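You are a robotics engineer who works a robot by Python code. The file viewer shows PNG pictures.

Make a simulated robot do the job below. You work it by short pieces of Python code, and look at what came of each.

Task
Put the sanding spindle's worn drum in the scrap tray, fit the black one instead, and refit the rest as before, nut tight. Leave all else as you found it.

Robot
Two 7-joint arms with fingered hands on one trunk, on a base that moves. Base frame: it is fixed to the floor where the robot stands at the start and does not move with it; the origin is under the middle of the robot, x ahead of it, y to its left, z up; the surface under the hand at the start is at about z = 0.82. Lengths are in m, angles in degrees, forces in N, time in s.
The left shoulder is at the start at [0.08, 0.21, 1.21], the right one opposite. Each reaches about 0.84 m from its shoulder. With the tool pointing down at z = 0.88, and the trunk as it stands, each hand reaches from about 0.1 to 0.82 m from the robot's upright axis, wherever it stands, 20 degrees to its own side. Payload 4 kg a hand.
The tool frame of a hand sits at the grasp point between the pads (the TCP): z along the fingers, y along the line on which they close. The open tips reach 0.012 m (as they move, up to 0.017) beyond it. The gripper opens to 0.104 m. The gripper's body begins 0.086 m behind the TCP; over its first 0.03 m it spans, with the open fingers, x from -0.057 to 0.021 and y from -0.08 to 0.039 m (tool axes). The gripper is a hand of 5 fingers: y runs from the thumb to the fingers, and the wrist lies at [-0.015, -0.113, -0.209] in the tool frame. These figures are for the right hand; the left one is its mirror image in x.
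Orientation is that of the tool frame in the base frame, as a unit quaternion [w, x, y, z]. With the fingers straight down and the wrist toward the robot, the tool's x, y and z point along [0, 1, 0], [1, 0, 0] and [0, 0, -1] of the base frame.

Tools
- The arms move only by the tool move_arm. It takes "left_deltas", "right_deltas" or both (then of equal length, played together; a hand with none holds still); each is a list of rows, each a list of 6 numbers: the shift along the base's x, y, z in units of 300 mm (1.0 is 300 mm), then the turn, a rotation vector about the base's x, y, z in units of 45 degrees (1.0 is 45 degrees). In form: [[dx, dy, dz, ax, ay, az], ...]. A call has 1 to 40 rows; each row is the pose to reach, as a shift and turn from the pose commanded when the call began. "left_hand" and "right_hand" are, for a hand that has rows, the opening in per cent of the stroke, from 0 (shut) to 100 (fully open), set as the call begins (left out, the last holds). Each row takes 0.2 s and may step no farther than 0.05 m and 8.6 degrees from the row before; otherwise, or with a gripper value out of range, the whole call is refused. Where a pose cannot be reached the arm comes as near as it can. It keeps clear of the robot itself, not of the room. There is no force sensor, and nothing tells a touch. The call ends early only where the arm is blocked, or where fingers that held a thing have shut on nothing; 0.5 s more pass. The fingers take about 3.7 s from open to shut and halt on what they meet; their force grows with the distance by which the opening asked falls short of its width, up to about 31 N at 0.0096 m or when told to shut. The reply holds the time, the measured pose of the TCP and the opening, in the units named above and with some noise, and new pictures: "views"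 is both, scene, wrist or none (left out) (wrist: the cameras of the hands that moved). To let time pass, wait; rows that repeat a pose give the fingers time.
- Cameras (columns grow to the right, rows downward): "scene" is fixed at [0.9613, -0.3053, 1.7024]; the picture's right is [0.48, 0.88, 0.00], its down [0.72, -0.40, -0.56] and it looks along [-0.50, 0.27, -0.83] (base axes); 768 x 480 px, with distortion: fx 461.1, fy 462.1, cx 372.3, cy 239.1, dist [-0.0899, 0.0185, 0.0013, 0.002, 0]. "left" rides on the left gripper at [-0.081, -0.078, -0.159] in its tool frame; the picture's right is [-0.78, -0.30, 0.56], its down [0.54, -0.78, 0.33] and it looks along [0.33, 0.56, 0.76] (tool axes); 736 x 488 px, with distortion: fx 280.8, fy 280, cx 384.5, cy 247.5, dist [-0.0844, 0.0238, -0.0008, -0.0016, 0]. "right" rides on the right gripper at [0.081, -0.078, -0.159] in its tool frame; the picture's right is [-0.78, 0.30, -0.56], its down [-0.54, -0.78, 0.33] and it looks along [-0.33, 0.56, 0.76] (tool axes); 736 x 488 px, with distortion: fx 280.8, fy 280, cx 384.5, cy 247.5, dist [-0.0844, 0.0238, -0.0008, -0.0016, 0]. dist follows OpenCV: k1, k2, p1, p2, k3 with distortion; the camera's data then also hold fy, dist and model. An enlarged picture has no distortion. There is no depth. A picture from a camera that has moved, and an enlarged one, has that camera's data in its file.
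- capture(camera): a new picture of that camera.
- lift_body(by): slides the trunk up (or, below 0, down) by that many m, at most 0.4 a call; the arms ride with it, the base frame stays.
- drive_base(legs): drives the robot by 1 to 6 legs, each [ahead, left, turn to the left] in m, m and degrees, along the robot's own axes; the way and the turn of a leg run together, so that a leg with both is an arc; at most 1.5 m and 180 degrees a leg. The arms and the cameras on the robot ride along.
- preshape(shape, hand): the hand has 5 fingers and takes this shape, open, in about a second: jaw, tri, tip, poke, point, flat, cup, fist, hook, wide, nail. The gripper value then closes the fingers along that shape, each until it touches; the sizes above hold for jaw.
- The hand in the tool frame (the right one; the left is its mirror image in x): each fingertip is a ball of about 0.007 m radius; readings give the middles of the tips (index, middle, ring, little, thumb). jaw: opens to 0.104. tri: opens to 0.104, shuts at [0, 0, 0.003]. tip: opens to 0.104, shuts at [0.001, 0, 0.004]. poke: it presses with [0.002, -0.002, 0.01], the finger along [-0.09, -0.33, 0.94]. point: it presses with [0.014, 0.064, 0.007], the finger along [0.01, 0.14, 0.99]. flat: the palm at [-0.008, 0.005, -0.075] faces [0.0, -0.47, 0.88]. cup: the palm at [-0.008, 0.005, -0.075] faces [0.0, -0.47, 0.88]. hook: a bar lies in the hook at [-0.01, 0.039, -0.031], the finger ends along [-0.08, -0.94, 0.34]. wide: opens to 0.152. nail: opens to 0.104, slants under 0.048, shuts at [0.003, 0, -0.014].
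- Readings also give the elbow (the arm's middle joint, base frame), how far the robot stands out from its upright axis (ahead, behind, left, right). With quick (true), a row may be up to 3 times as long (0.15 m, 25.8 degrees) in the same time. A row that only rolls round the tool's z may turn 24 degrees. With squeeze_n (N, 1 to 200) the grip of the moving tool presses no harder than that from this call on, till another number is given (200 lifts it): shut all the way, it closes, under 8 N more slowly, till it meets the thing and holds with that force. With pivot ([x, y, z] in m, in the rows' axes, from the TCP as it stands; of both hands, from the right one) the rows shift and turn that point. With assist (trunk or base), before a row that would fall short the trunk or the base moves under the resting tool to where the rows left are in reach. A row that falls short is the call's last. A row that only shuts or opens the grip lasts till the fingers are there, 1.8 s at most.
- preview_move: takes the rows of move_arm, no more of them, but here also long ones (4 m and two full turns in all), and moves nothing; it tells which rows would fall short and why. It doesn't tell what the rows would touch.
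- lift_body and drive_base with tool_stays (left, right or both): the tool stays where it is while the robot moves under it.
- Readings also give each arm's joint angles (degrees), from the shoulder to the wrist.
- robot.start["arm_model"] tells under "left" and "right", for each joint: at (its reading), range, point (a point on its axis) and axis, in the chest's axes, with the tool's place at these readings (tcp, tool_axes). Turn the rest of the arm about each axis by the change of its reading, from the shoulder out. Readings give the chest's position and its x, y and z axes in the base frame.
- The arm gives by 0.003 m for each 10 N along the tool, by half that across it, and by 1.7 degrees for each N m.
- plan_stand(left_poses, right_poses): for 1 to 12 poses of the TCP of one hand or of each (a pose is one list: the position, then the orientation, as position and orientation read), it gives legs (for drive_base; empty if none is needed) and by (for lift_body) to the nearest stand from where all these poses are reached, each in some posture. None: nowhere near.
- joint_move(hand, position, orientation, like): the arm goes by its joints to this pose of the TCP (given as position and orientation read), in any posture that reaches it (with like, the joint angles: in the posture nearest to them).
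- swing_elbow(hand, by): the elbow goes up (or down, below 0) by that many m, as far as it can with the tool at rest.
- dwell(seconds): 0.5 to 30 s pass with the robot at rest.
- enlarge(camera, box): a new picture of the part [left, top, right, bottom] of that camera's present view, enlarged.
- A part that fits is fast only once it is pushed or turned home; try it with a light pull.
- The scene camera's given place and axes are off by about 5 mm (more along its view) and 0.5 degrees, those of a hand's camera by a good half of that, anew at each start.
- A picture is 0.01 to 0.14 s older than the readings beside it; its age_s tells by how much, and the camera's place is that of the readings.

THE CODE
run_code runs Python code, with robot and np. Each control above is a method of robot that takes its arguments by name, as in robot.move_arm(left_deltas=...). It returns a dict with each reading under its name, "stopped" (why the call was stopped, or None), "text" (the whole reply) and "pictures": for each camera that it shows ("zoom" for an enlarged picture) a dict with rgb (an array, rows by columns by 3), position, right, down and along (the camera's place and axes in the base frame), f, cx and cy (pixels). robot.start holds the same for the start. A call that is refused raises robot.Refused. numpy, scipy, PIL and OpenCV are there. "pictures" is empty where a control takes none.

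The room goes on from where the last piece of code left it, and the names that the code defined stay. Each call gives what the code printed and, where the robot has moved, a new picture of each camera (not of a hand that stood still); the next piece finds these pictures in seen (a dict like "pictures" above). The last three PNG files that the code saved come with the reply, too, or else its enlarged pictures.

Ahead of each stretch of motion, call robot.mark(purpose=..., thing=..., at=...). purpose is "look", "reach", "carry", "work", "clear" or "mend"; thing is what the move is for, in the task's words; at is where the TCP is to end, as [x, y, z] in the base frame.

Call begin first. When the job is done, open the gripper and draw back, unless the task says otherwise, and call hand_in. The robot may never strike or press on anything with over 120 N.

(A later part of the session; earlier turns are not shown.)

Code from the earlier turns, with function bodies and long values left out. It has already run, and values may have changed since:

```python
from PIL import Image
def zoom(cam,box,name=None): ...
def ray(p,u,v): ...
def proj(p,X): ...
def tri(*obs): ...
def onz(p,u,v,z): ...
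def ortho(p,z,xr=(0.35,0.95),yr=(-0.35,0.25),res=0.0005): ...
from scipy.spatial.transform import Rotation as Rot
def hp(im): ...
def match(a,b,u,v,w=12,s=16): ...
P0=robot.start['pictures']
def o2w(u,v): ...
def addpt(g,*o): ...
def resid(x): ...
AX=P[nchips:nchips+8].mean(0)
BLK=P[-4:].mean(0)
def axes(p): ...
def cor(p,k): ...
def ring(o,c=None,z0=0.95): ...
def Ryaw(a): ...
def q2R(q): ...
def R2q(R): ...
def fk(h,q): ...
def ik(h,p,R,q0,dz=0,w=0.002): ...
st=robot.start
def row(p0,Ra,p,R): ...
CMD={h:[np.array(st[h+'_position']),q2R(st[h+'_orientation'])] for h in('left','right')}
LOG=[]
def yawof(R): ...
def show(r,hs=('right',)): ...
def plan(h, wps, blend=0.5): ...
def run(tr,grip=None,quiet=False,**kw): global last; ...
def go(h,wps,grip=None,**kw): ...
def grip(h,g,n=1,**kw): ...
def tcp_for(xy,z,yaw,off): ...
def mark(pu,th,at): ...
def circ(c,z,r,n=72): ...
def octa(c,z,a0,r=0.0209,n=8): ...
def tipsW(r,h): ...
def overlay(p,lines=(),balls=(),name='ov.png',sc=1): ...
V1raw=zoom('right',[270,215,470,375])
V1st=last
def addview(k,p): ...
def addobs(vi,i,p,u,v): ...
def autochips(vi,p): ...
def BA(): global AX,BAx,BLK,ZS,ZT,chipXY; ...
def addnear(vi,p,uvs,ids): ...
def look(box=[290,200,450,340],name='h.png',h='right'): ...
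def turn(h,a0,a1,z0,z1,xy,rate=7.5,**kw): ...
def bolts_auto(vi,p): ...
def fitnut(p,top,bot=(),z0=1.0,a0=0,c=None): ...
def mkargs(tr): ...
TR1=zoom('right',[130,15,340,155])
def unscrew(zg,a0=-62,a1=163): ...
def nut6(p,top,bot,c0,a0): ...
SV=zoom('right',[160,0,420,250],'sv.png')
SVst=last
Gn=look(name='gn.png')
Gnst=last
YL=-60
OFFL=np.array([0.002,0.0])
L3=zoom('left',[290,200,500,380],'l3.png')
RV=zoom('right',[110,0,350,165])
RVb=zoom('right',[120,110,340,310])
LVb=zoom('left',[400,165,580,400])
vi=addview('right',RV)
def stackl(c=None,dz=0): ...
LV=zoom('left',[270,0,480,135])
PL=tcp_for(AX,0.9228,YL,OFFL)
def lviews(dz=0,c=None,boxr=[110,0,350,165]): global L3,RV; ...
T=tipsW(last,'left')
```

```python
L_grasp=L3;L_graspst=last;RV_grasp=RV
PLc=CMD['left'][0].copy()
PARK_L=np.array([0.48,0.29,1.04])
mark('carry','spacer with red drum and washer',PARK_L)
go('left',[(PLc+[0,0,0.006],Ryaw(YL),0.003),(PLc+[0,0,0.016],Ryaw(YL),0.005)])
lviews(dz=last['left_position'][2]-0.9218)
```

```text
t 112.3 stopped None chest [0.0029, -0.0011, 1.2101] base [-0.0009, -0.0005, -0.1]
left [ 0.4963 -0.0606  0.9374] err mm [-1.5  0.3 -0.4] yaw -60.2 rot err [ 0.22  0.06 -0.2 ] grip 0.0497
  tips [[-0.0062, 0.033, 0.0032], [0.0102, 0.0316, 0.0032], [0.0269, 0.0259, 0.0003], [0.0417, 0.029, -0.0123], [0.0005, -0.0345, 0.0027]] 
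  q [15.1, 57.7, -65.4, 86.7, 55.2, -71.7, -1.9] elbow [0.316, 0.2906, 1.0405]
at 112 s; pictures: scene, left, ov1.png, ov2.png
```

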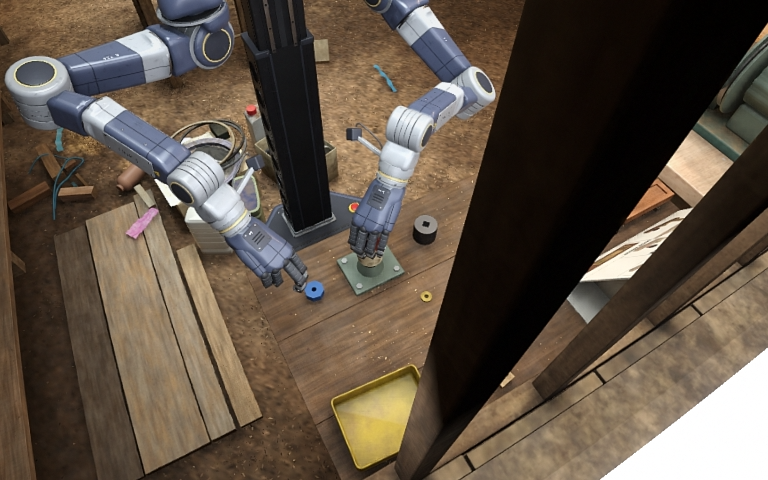

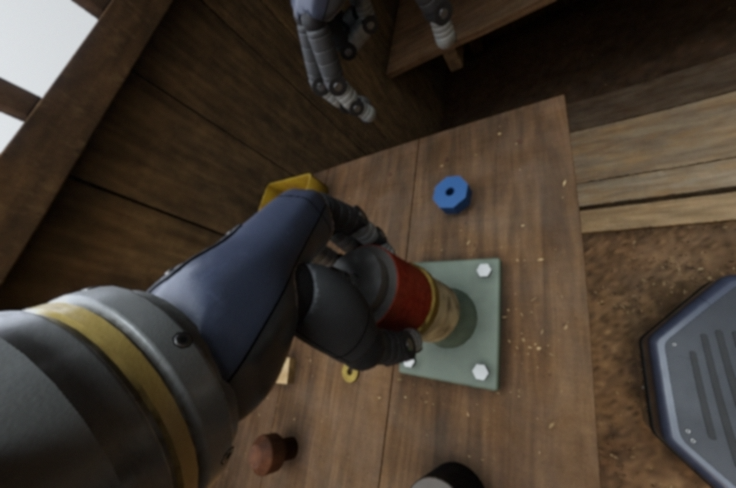

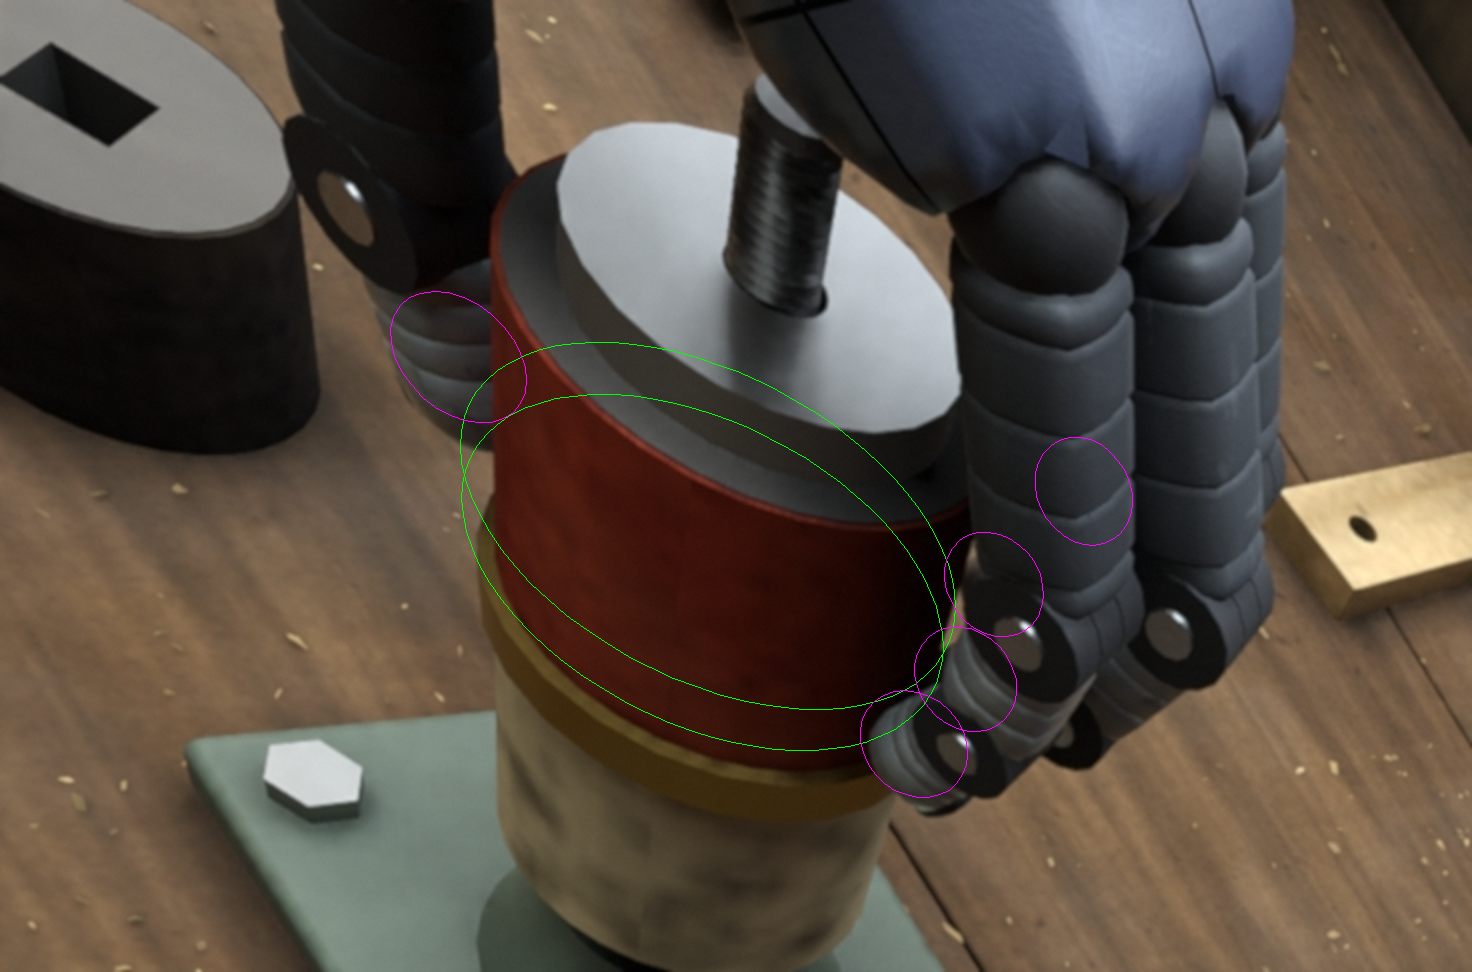

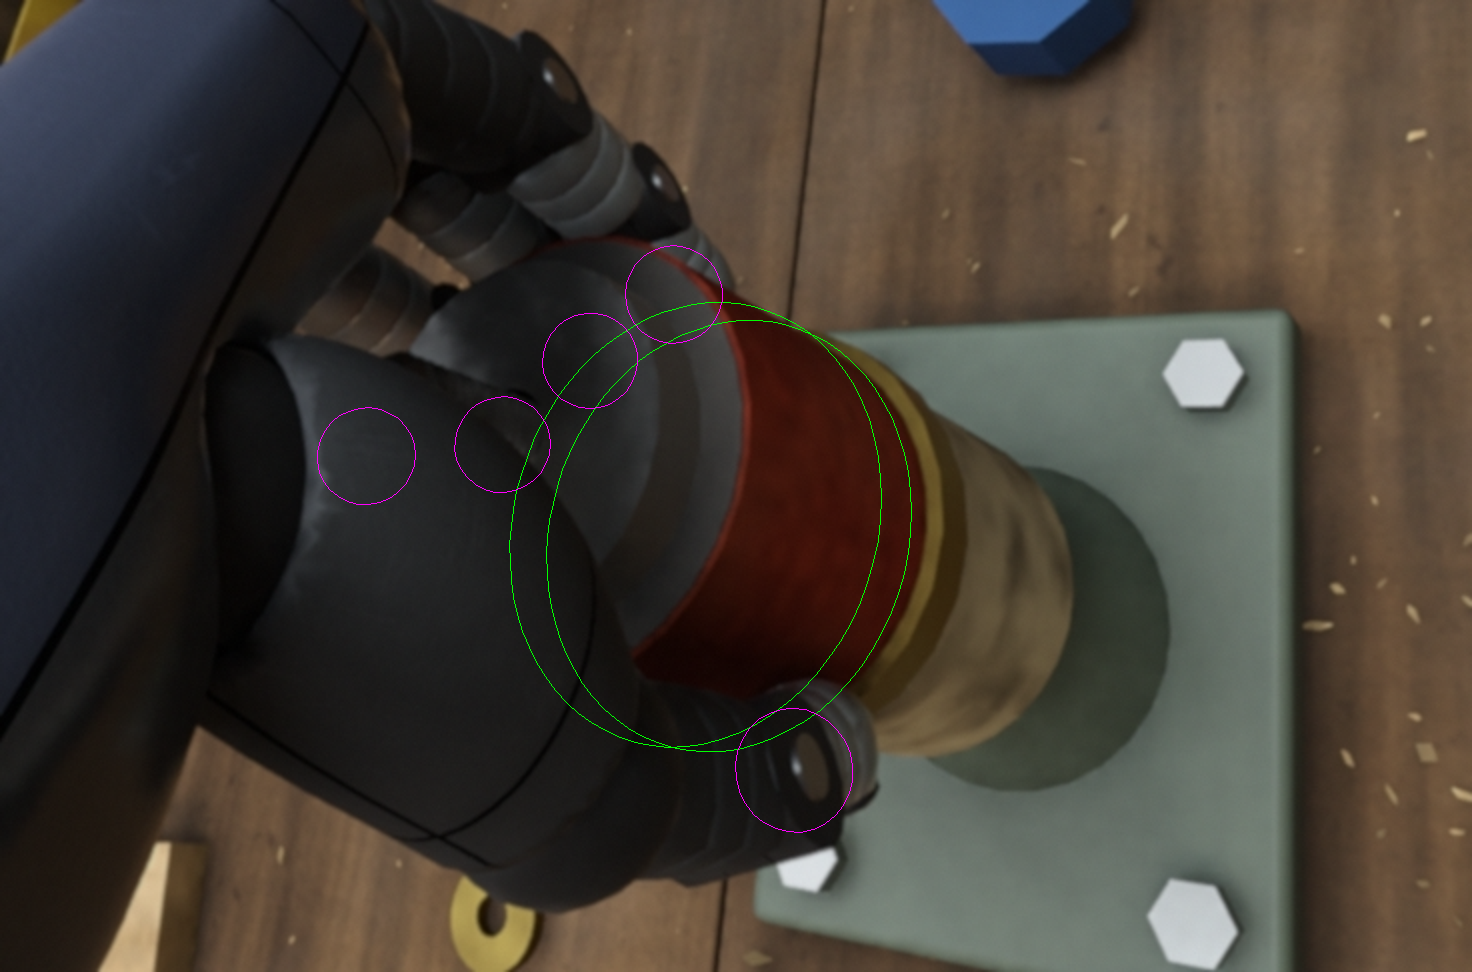

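```python
mark('mend','spacer with red drum and washer',PLc)
go('left',[(PLc+[0,0,0.0002],Ryaw(YL),0.004)],grip=0.060)
grip('left',0.0445)
lviews();T=tipsW(last,'left');print(T,np.linalg.norm(T[:,:2]-AX,axis=1))
```

```text
t 113.7 stopped None chest [0.0027, -0.0011, 1.2101] base [-0.0009, -0.0005, -0.1]
left [ 0.4957 -0.0611  0.9233] err mm [-2.1 -0.2  1.3] yaw -60.2 rot err [ 0.11  0.03 -0.2 ] grip 0.0609
  tips [[-0.0062, 0.0368, 0.0041], [0.0114, 0.0366, 0.0035], [0.0272, 0.0383, -0.0004], [0.0416, 0.0401, -0.0119], [0.0003, -0.039, 0.0041]] 
  q [15.4, 55.8, -66.3, 86.1, 53.9, -70.1, -2.8] elbow [0.3103, 0.2916, 1.0339]
t 115.0 stopped None chest [0.0027, -0.001, 1.2101] base [-0.0009, -0.0005, -0.1]
left [ 0.4956 -0.0609  0.9233] err mm [-2.2  0.   1.3] yaw -60.2 rot err [ 0.11  0.03 -0.2 ] grip 0.0449
  tips [[-0.0061, 0.0309, 0.0041], [0.0112, 0.0317, 0.0038], [0.0265, 0.0251, 0.0], [0.0433, 0.0268, -0.0118], [-0.0003, -0.0317, 0.0026]] 
  q [15.5, 55.8, -66.3, 86.1, 53.9, -70.0, -2.9] elbow [0.308, 0.2911, 1.0343]
[[ 0.5057 -0.0907  0.9191]
 [ 0.5211 -0.0828  0.9194]
 [ 0.5311 -0.0695  0.9233]
 [ 0.5465 -0.0627  0.9351]
 [ 0.4796 -0.0335  0.9208]] [0.0318 0.0327 0.0346 0.0488 0.032 ]
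at 115 s; pictures: scene, left, ov1.png, ov2.png
```

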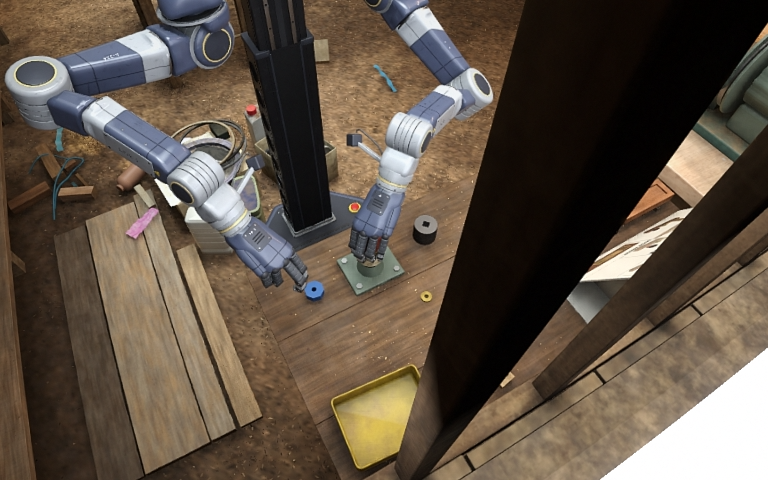

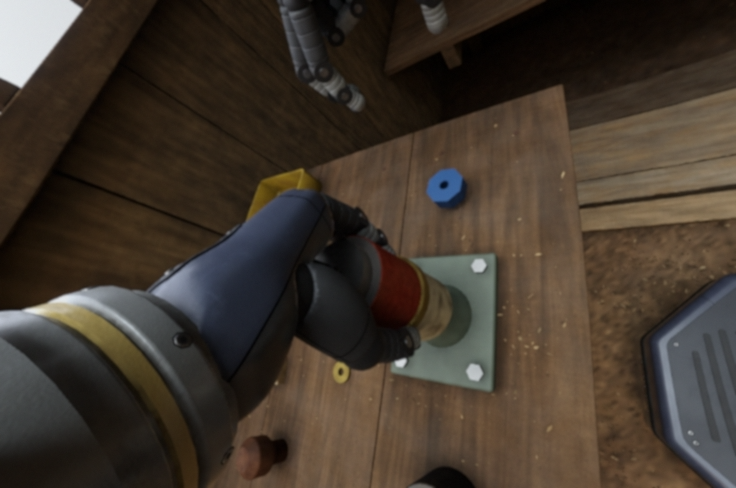

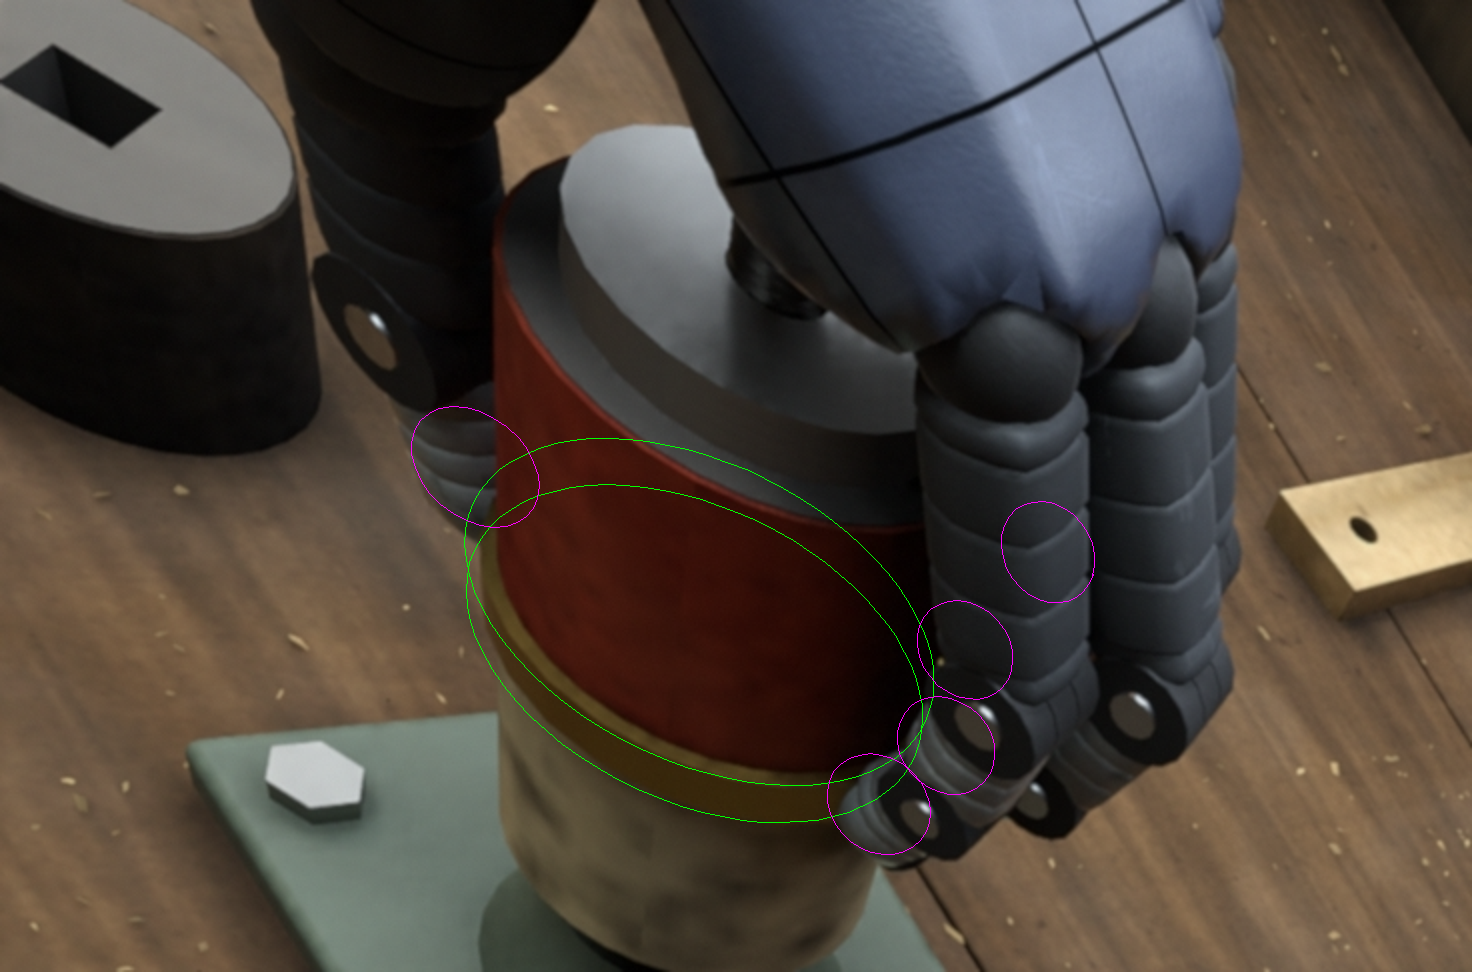

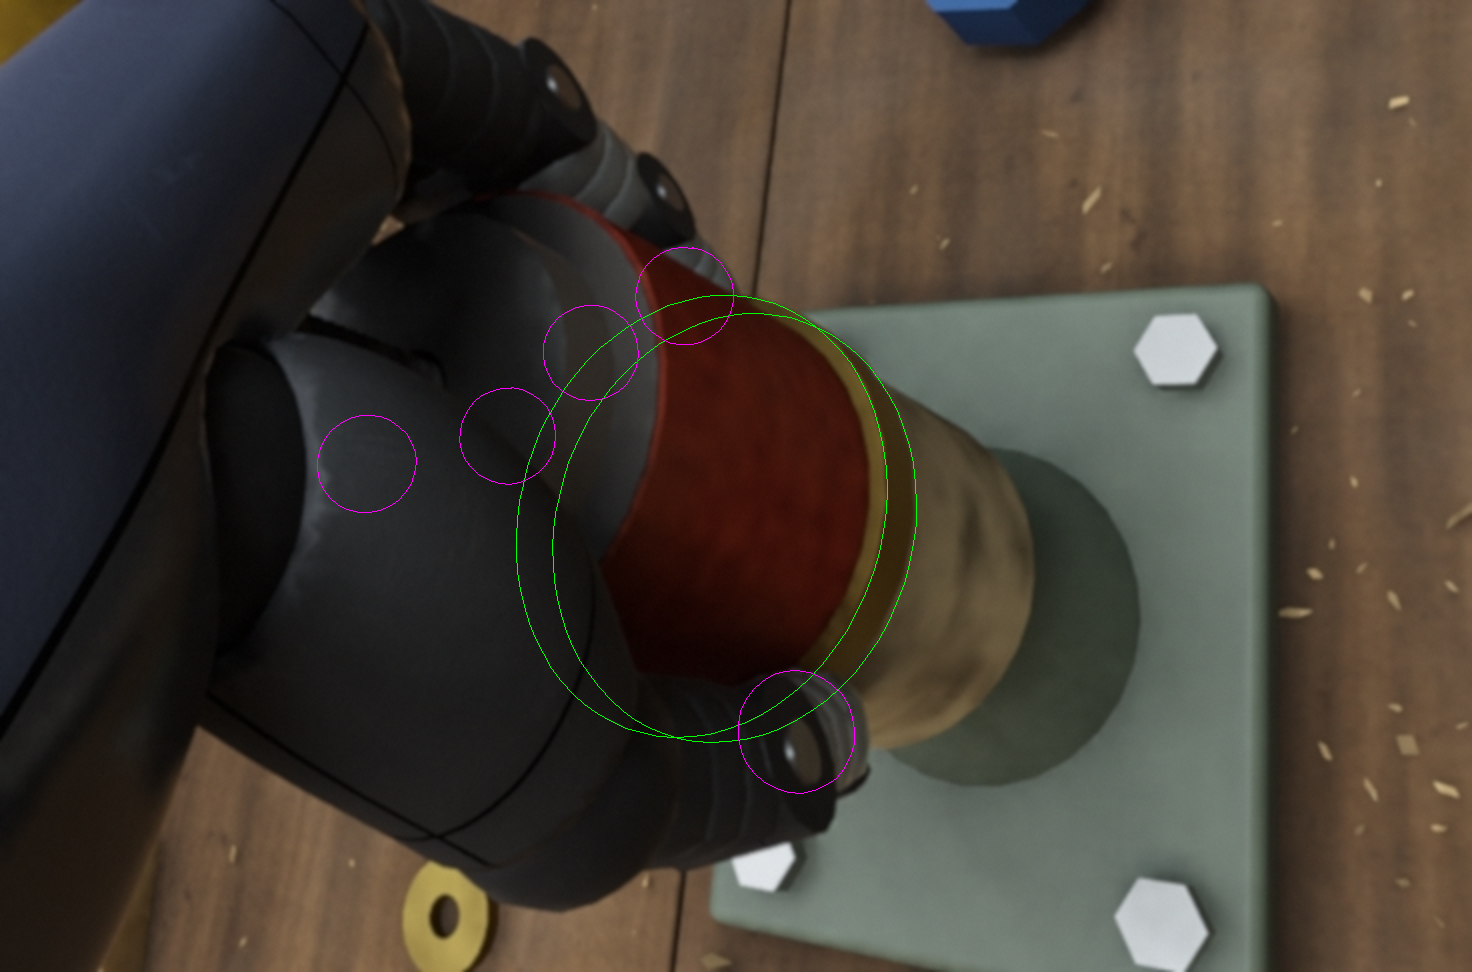

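```python
L_grasp=L3;L_graspst=last;RV_grasp=RV
mark('carry','spacer with red drum and washer',PARK_L)
go('left',[(PLc+[0,0,0.005],Ryaw(YL),0.003),(PLc+[0,0,0.010],Ryaw(YL),0.004)])
lviews(dz=0.010)
```

```text
t 116.5 stopped None chest [0.0044, -0.0018, 1.2091] base [-0.0009, -0.0005, -0.1]
left [ 0.4961 -0.0612  0.9307] err mm [-1.7 -0.3 -1.1] yaw -60.2 rot err [ 0.22  0.06 -0.2 ] grip 0.0473
  tips [[-0.0061, 0.0309, 0.0041], [0.0112, 0.0317, 0.0038], [0.0276, 0.0241, -0.0005], [0.043, 0.0256, -0.012], [-0.0001, -0.0331, 0.0036]] 
  q [15.2, 56.6, -65.7, 86.6, 54.4, -71.2, -2.3] elbow [0.3118, 0.2931, 1.0388]
at 117 s; pictures: scene, left, ov1.png, ov2.png
```

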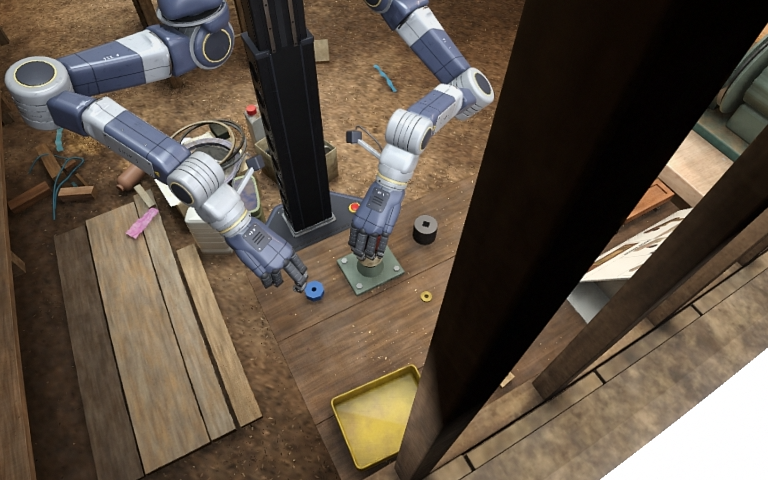

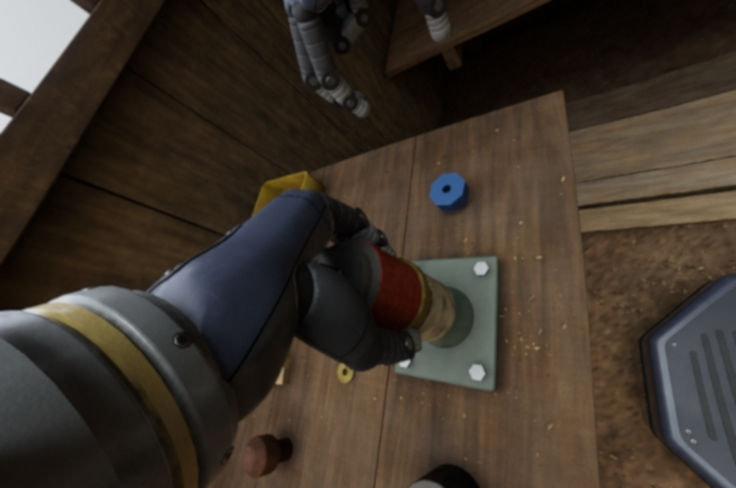

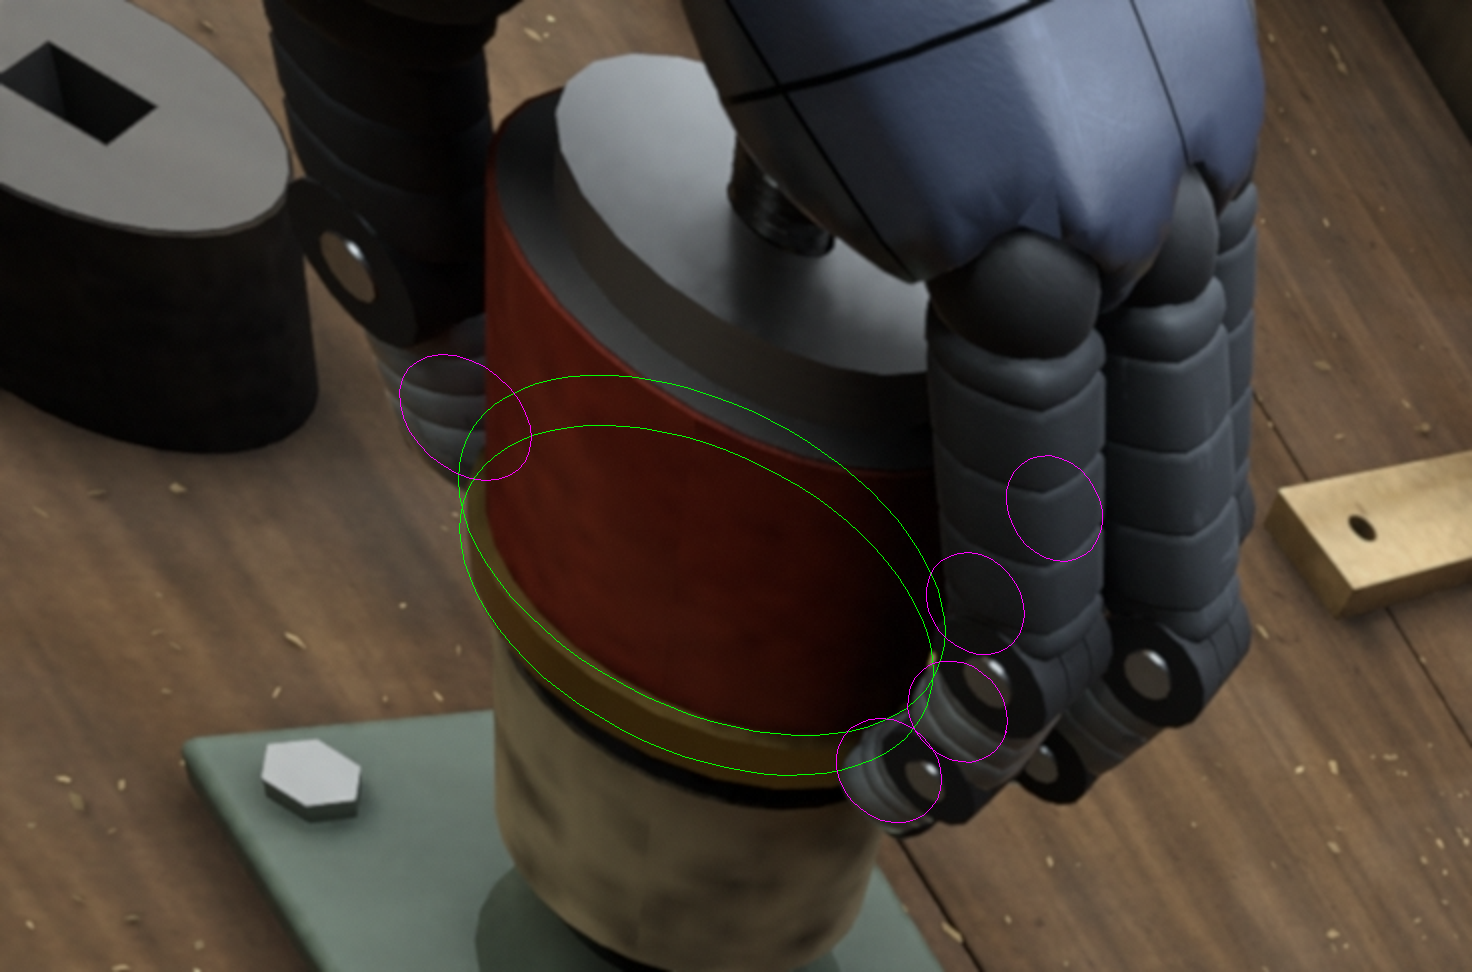

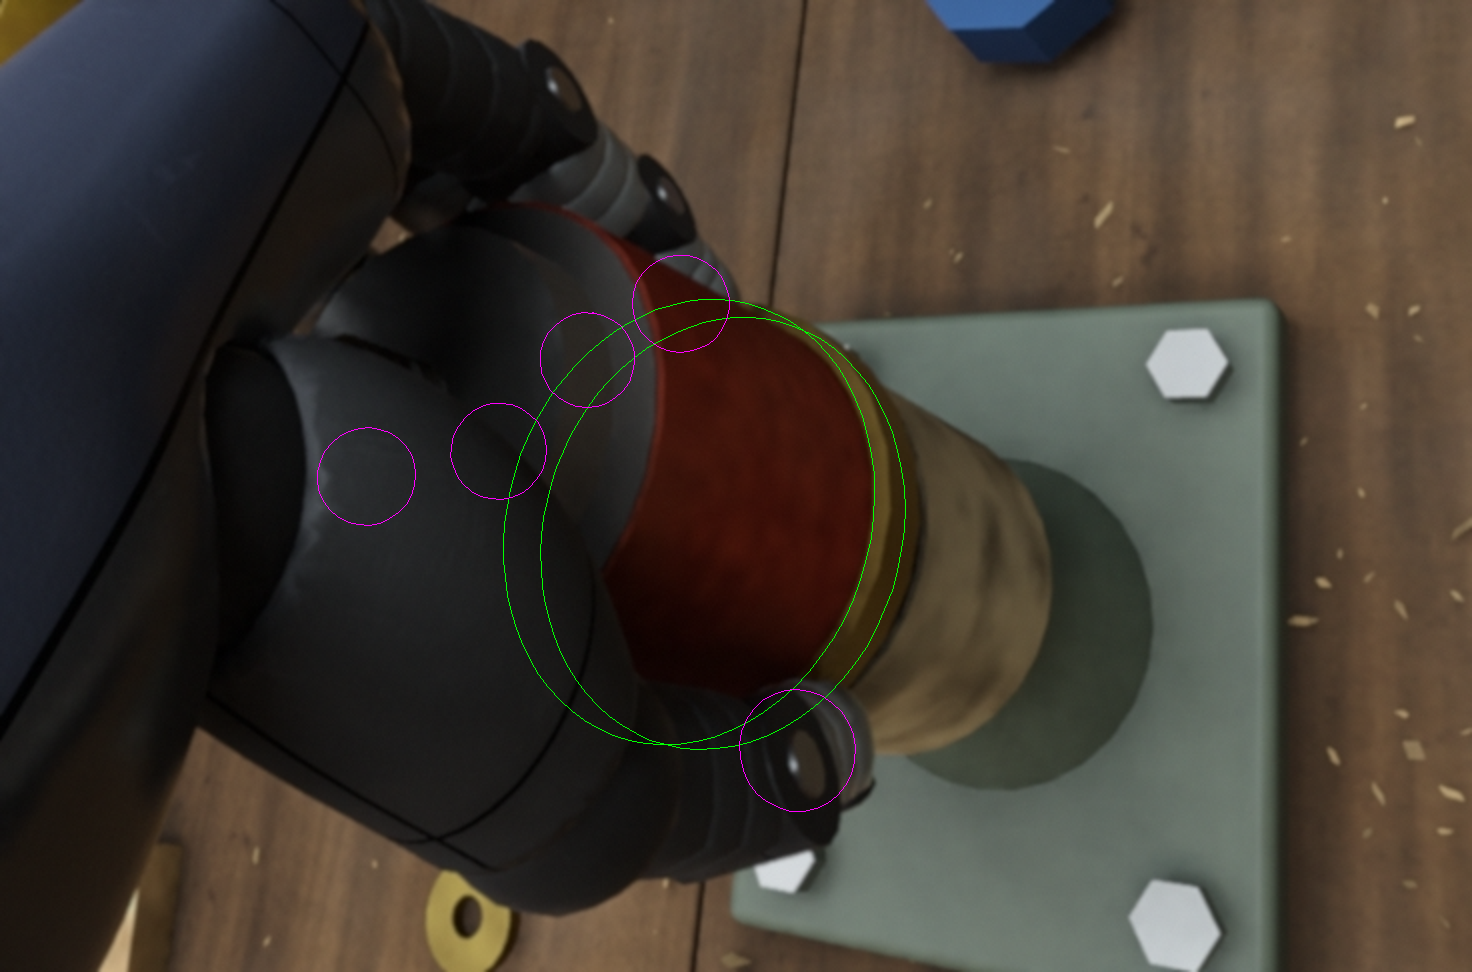

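```python
go('left',[(PLc+[0,0,0.02],Ryaw(YL),0.004),(PLc+[0,0,0.068],Ryaw(YL),0.007)],grip=0.041)
lviews(dz=0.0665)
```

```text
t 119.2 stopped None chest [0.0033, -0.0011, 1.2092] base [-0.0009, -0.0005, -0.1]
left [ 0.498  -0.0606  0.9919] err mm [0.2 0.3 2.1] yaw -60.2 rot err [ 0.11  0.03 -0.2 ] grip 0.0454
  tips [[-0.0061, 0.0309, 0.0041], [0.0119, 0.032, 0.0041], [0.0265, 0.0223, 0.0], [0.0417, 0.0249, -0.012], [0.0004, -0.0332, 0.0032]] 
  q [13.5, 63.7, -61.4, 87.8, 59.2, -77.4, 0.6] elbow [0.3329, 0.2889, 1.0707]
at 119 s; pictures: scene, left, ov1.png, ov2.png
```

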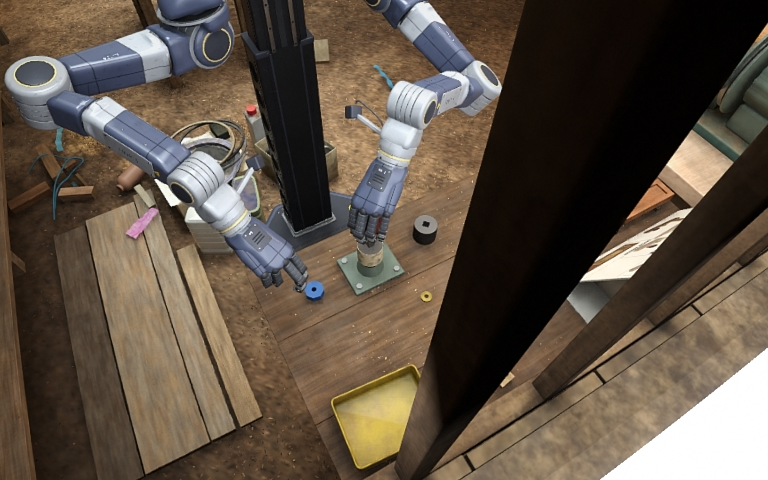

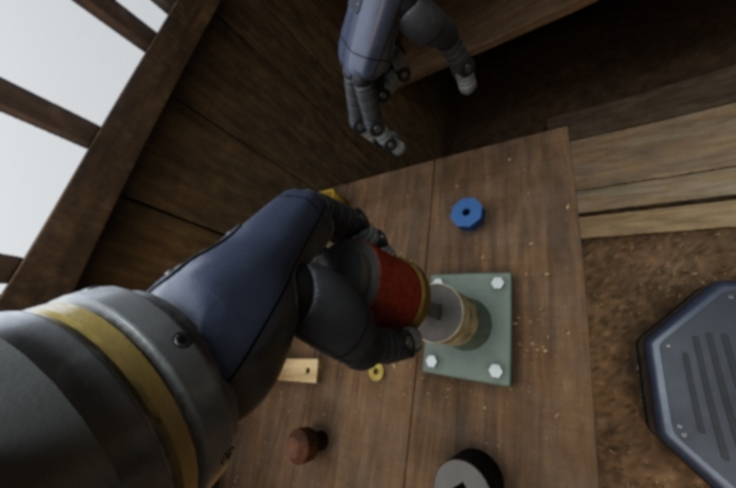

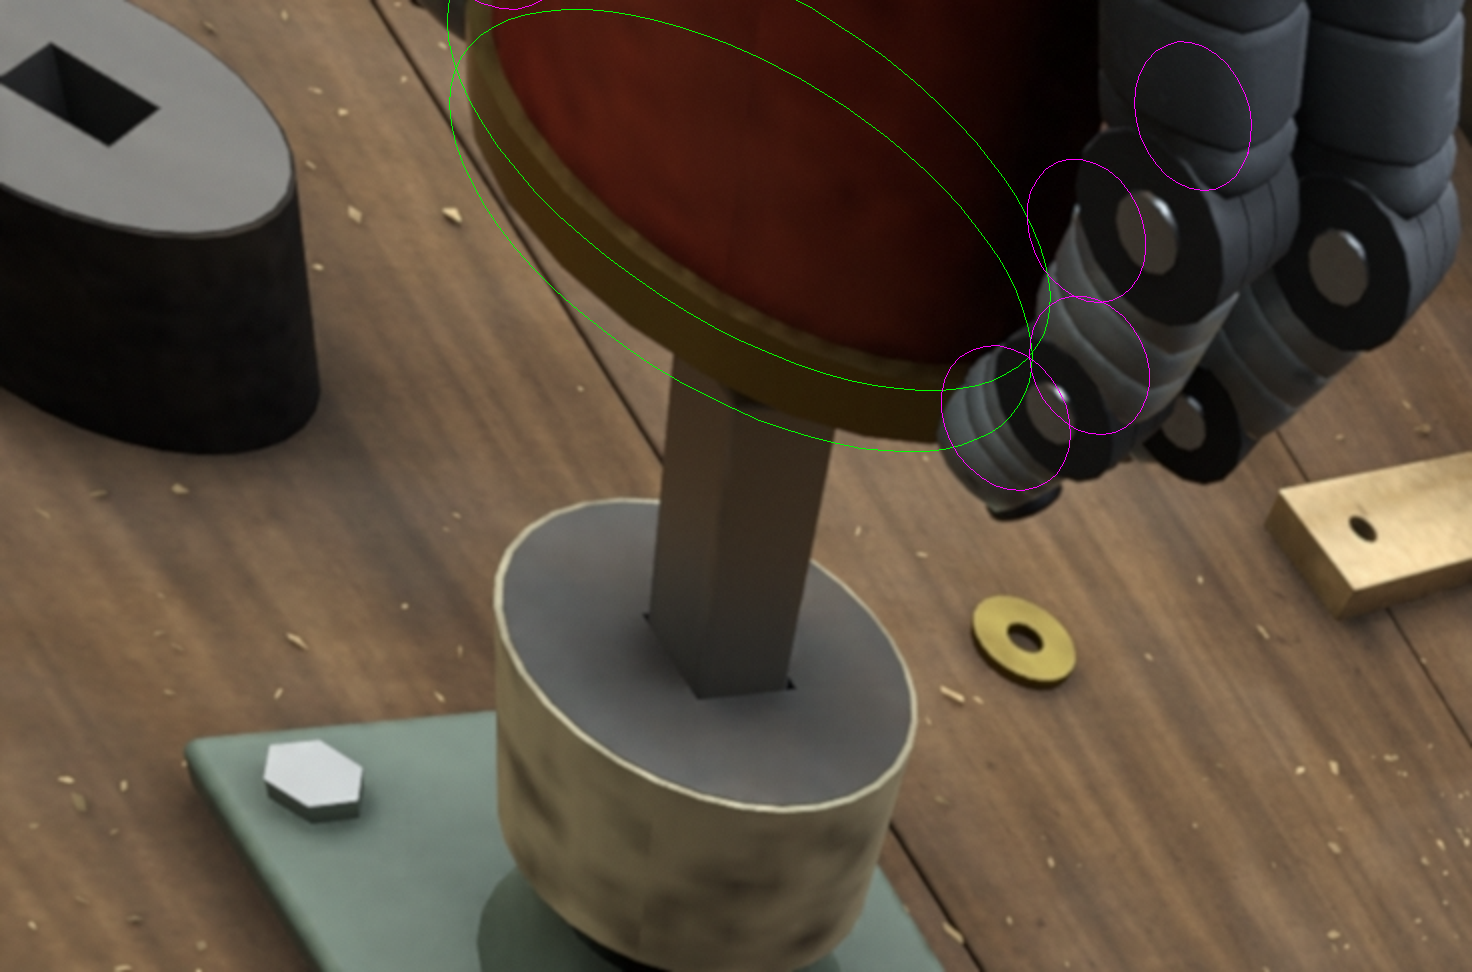

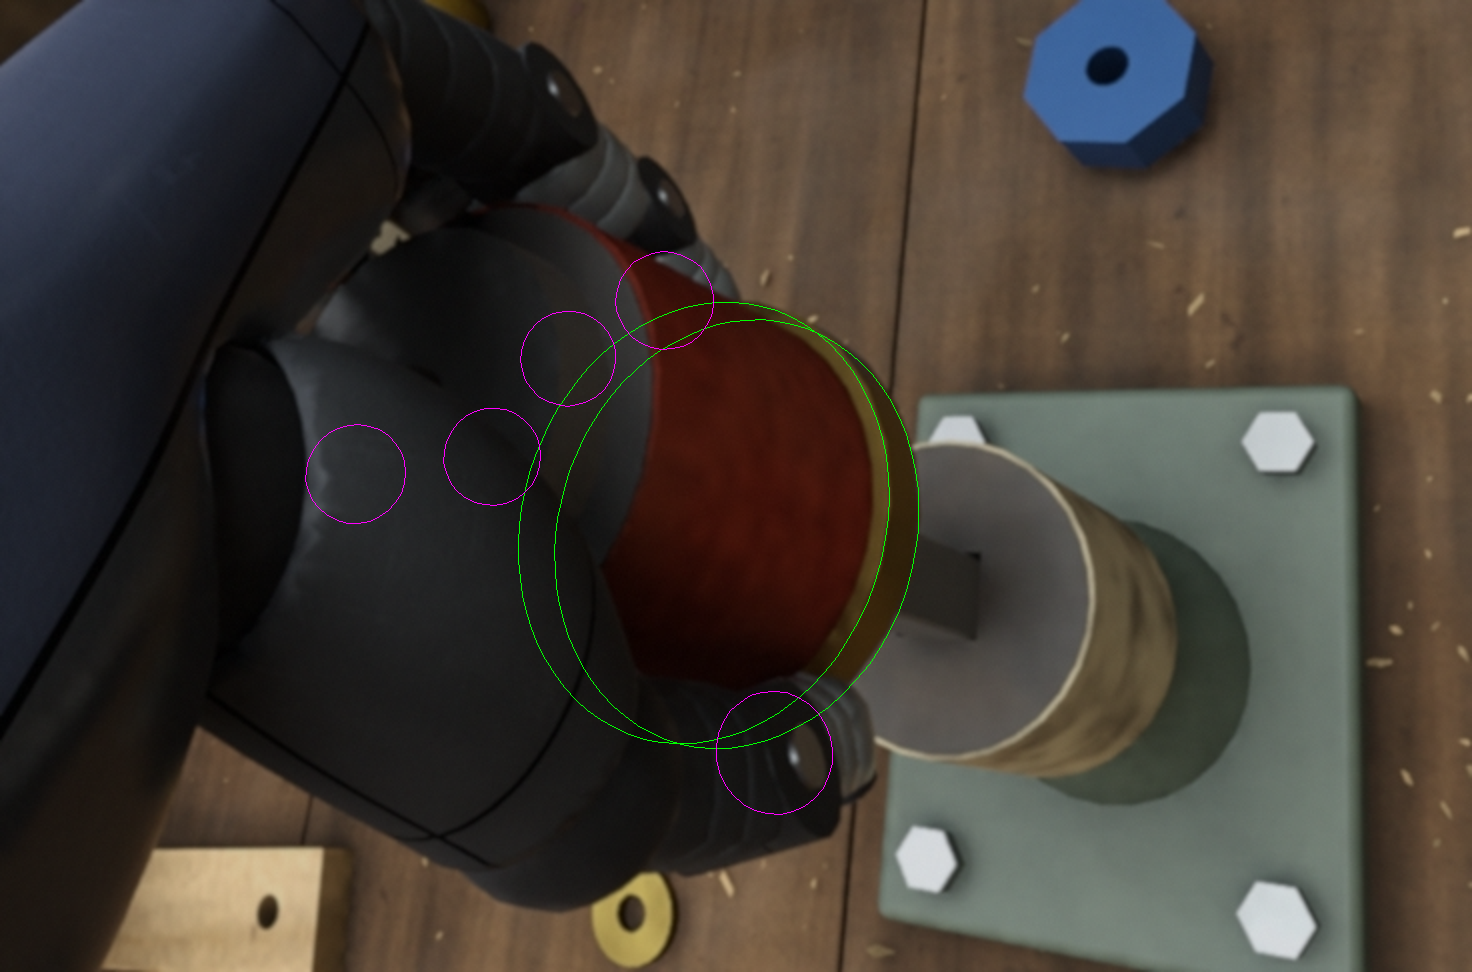

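```python
L_up=L3;L_upst=last;RV_up=RV
rv=cor(RV,'right');zw=ZS[1]-0.0853
print([onz(rv,u/2,v/2,zw) for u,v in [(650,622),(698,698),(788,688),(642,616),(797,687)]])
CAMOFF={}
for h in('left','right'):
    R=q2R(st[h+'_orientation']);CAMOFF[h]=(np.array([0.081 if h=='right' else -0.081,-0.078,-0.159]),R.T@axes(P0[h]))
def tcp_cam(p,h):
    R=axes(p)@CAMOFF[h][1].T;return p['position']-R@CAMOFF[h][0],R
print(tcp_cam(P0['left'],'left')[0],tcp_cam(P0['right'],'right')[0])
for p,s in((L_grasp,L_graspst),(L_up,L_upst)): print(tcp_cam(p,'left')[0],s['left_position'])
for p,s in((V1raw,V1st),(SV,SVst),(Gn,Gnst),(RV_grasp,L_graspst),(RV_up,L_upst)): print(tcp_cam(p,'right')[0],s['right_position'])
print([l['right_position'] for l in LOG[-8:]])
TILT=28
def Rt(a,t=TILT): return Ryaw(a)@Rot.from_euler('y',t,degrees=True).as_matrix()
print('up in tool',Rt(0).T@[0,0,1])
q=np.array(last['right_joint angles'])
for nm,p,a in [('sp',np.r_[AX,0.906],-10),('spup',np.r_[AX,1.045],-10),('trayup',[0.8,-0.172,0.93],-30),('tray',[0.8,-0.172,0.857],-30),('blk',np.r_[BLK,0.854],0),('blkup',np.r_[BLK,1.0],0),('sp-',np.r_[AX,1.045],-41.6),('sp-',np.r_[AX,0.906],-41.6),('sp+',np.r_[AX,1.045],48.4),('sp+',np.r_[AX,0.906],48.4)]:
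    q,e=ik('right',np.array(p),Rt(a),q);js=fk('right',q)[2];print(nm,a,q.round(0),round(e,2),js[3]+[0,0,1.209],js[5]+[0,0,1.209])
t=cor(TR1,'right');Image.fromarray(ortho(t,0.861,(0.70,0.90),(-0.31,-0.06),0.0004)).save('tray.png')
```

```text
[array([ 0.4922, -0.0543,  0.9149]), array([ 0.4922, -0.0673,  0.9149]), array([ 0.5056, -0.067 ,  0.9149]), array([ 0.4917, -0.0533,  0.9149]), array([ 0.507 , -0.067 ,  0.9149])]
[0.5558 0.2306 1.2129] [ 0.5342 -0.2539  1.1206]
[ 0.4956 -0.0605  0.9227] [0.4956, -0.0609, 0.9233]
[ 0.4956 -0.0612  0.9899] [0.498, -0.0606, 0.9919]
[ 0.5001 -0.0589  1.0348] [0.5005, -0.0579, 1.0362]
[ 0.4985 -0.1965  0.8612] [0.4973, -0.1954, 0.862]
[ 0.4991 -0.1972  0.8383] [0.499, -0.1971, 0.8385]
[ 0.4993 -0.2521  0.9608] [0.5004, -0.2517, 0.96]
[ 0.4995 -0.2523  0.9607] [0.5005, -0.2518, 0.9599]
[[0.5004, -0.2518, 0.96], [0.5004, -0.2518, 0.96], [0.5005, -0.2516, 0.96], [0.5005, -0.2518, 0.9599], [0.5004, -0.2518, 0.96], [0.5004, -0.2517, 0.96], [0.5008, -0.2519, 0.9598], [0.5005, -0.2518, 0.9599]]
up in tool [ 0.4695  0.     -0.8829]
sp -10 [  48.   67. -103.  108.   28.  -55.   97.] 0.0 [ 0.2495 -0.4281  1.0961] [ 0.363  -0.15    1.0839]
spup -10 [ 44.  78. -79. 114.  51. -73.  89.] 0.0 [ 0.2747 -0.4266  1.1451] [ 0.363  -0.15    1.2229]
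trayup -30 [ 12.  74. -66.  26.  51. -42.  56.] 0.0 [ 0.352  -0.2891  1.119 ] [ 0.6423 -0.2118  1.1079]
tray -30 [  5.  69. -55.  12.  48. -32.  47.] 0.0 [ 0.3501 -0.2527  1.0926] [ 0.6423 -0.2118  1.0349]
blk 0 [ 18.  37. -77.  92.  12. -61.  77.] 0.0 [ 0.2389 -0.2847  0.9677] [ 0.3632 -0.0186  1.0319]
blkup 0 [ 12.  56. -67. 102.  29. -81.  80.] 0.0 [ 0.3129 -0.2796  1.0373] [ 0.3632 -0.0186  1.1779]
sp- -41.6 [  27.   82.  -82.  113.   40. -101.  127.] 0.0 [ 0.3314 -0.3631  1.1655] [ 0.3353 -0.0679  1.2229]
sp- -41.6 [ 31.  37. -81. 108.  -4. -92. 105.] 0.0 [ 0.2173 -0.3186  0.967 ] [ 0.3353 -0.068   1.0839]
sp+ 48.4 [ 40.  78. -73.  82. 106. -71.  -2.] 0.0 [ 0.2875 -0.4132  1.1421] [ 0.5021 -0.2188  1.2228]
sp+ 48.4 [ 40.  57. -75.  77.  90. -67. -14.] 0.0 [ 0.2552 -0.3853  1.0429] [ 0.5021 -0.2188  1.0838]
at 119 s; pictures: tray.png
```

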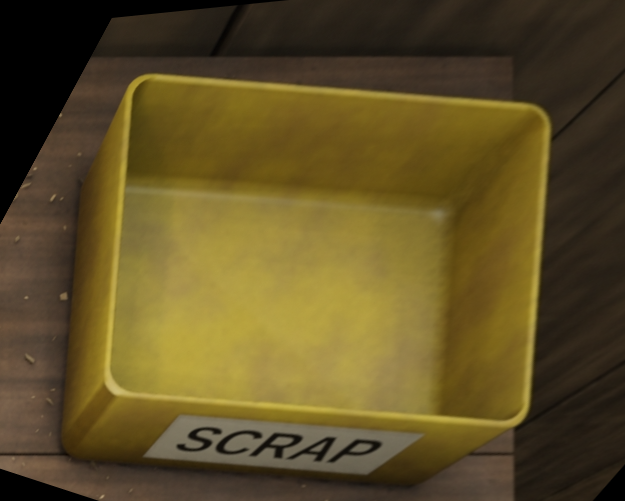

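```python
PARK_L=np.array([0.498,0.235,1.03])
OFFD=np.array([0.0017,0.0]);YW=-10;ZG=0.903
PW=tcp_for(AX,ZG,YW,OFFD)+[0.0008,0.0012,0]
xh=Ryaw(YW)[:,0]
mark('carry','spacer with red drum and washer',PARK_L)
trL=plan('left',[(np.r_[PLc[:2],1.022],Ryaw(YL),0.008),(np.r_[PLc[:2]+[0,0.02],1.03],Ryaw(YL),0.012),(PARK_L-[0,0.02,0],Ryaw(YL),0.028),(PARK_L,Ryaw(YL),0.012)],blend=0.7)
trR=[tuple(CMD['right'])]*10+plan('right',[(PW-0.075*xh+[0,0,0.012],Rt(YW),0.025,6.5),(PW-0.015*xh,Rt(YW),0.018),(PW,Rt(YW),0.008)])
print(len(trL),len(trR))
run({'left':trL,'right':trR})
L4=zoom('left',[290,200,500,380],'l4.png');L_park=L4
W1=zoom('right',[270,200,480,380],'w1.png')
LS=zoom('left',[330,30,560,230],'ls.png')
```

```text
19 25
t 125.2 stopped None chest [0.0032, 0.0002, 1.2096] base [-0.0009, -0.0005, -0.1]
left [0.4952 0.2347 1.032 ] err mm [-2.8 -0.3  2. ] yaw -60.2 rot err [ 0.11  0.03 -0.2 ] grip 0.045
  tips [[-0.0061, 0.0309, 0.0041], [0.0104, 0.0329, 0.004], [0.0265, 0.0223, 0.0], [0.0417, 0.0249, -0.012], [0.0004, -0.0332, 0.0032]] 
  q [52.6, 62.5, -49.9, 91.0, 80.5, -95.8, -34.1] elbow [0.2276, 0.4267, 1.058]
right [ 0.4972 -0.0602  0.9018] err mm [-1.1  0.2 -1.2] yaw -10.0 rot err [-0.15 -0.09  0.02] grip 0.0721
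  tips [[0.0089, 0.0434, 0.0045], [-0.0094, 0.044, 0.0032], [-0.0244, -0.0071, -0.0565], [-0.0357, -0.0084, -0.0617], [-0.0006, -0.045, 0.0028]] 
  q [49.1, 62.7, -101.1, 108.9, 26.8, -56.8, 92.8] elbow [0.2417, -0.4291, 1.0737]
at 125 s; pictures: scene, right, left, l4.png, w1.png, ls.png
```

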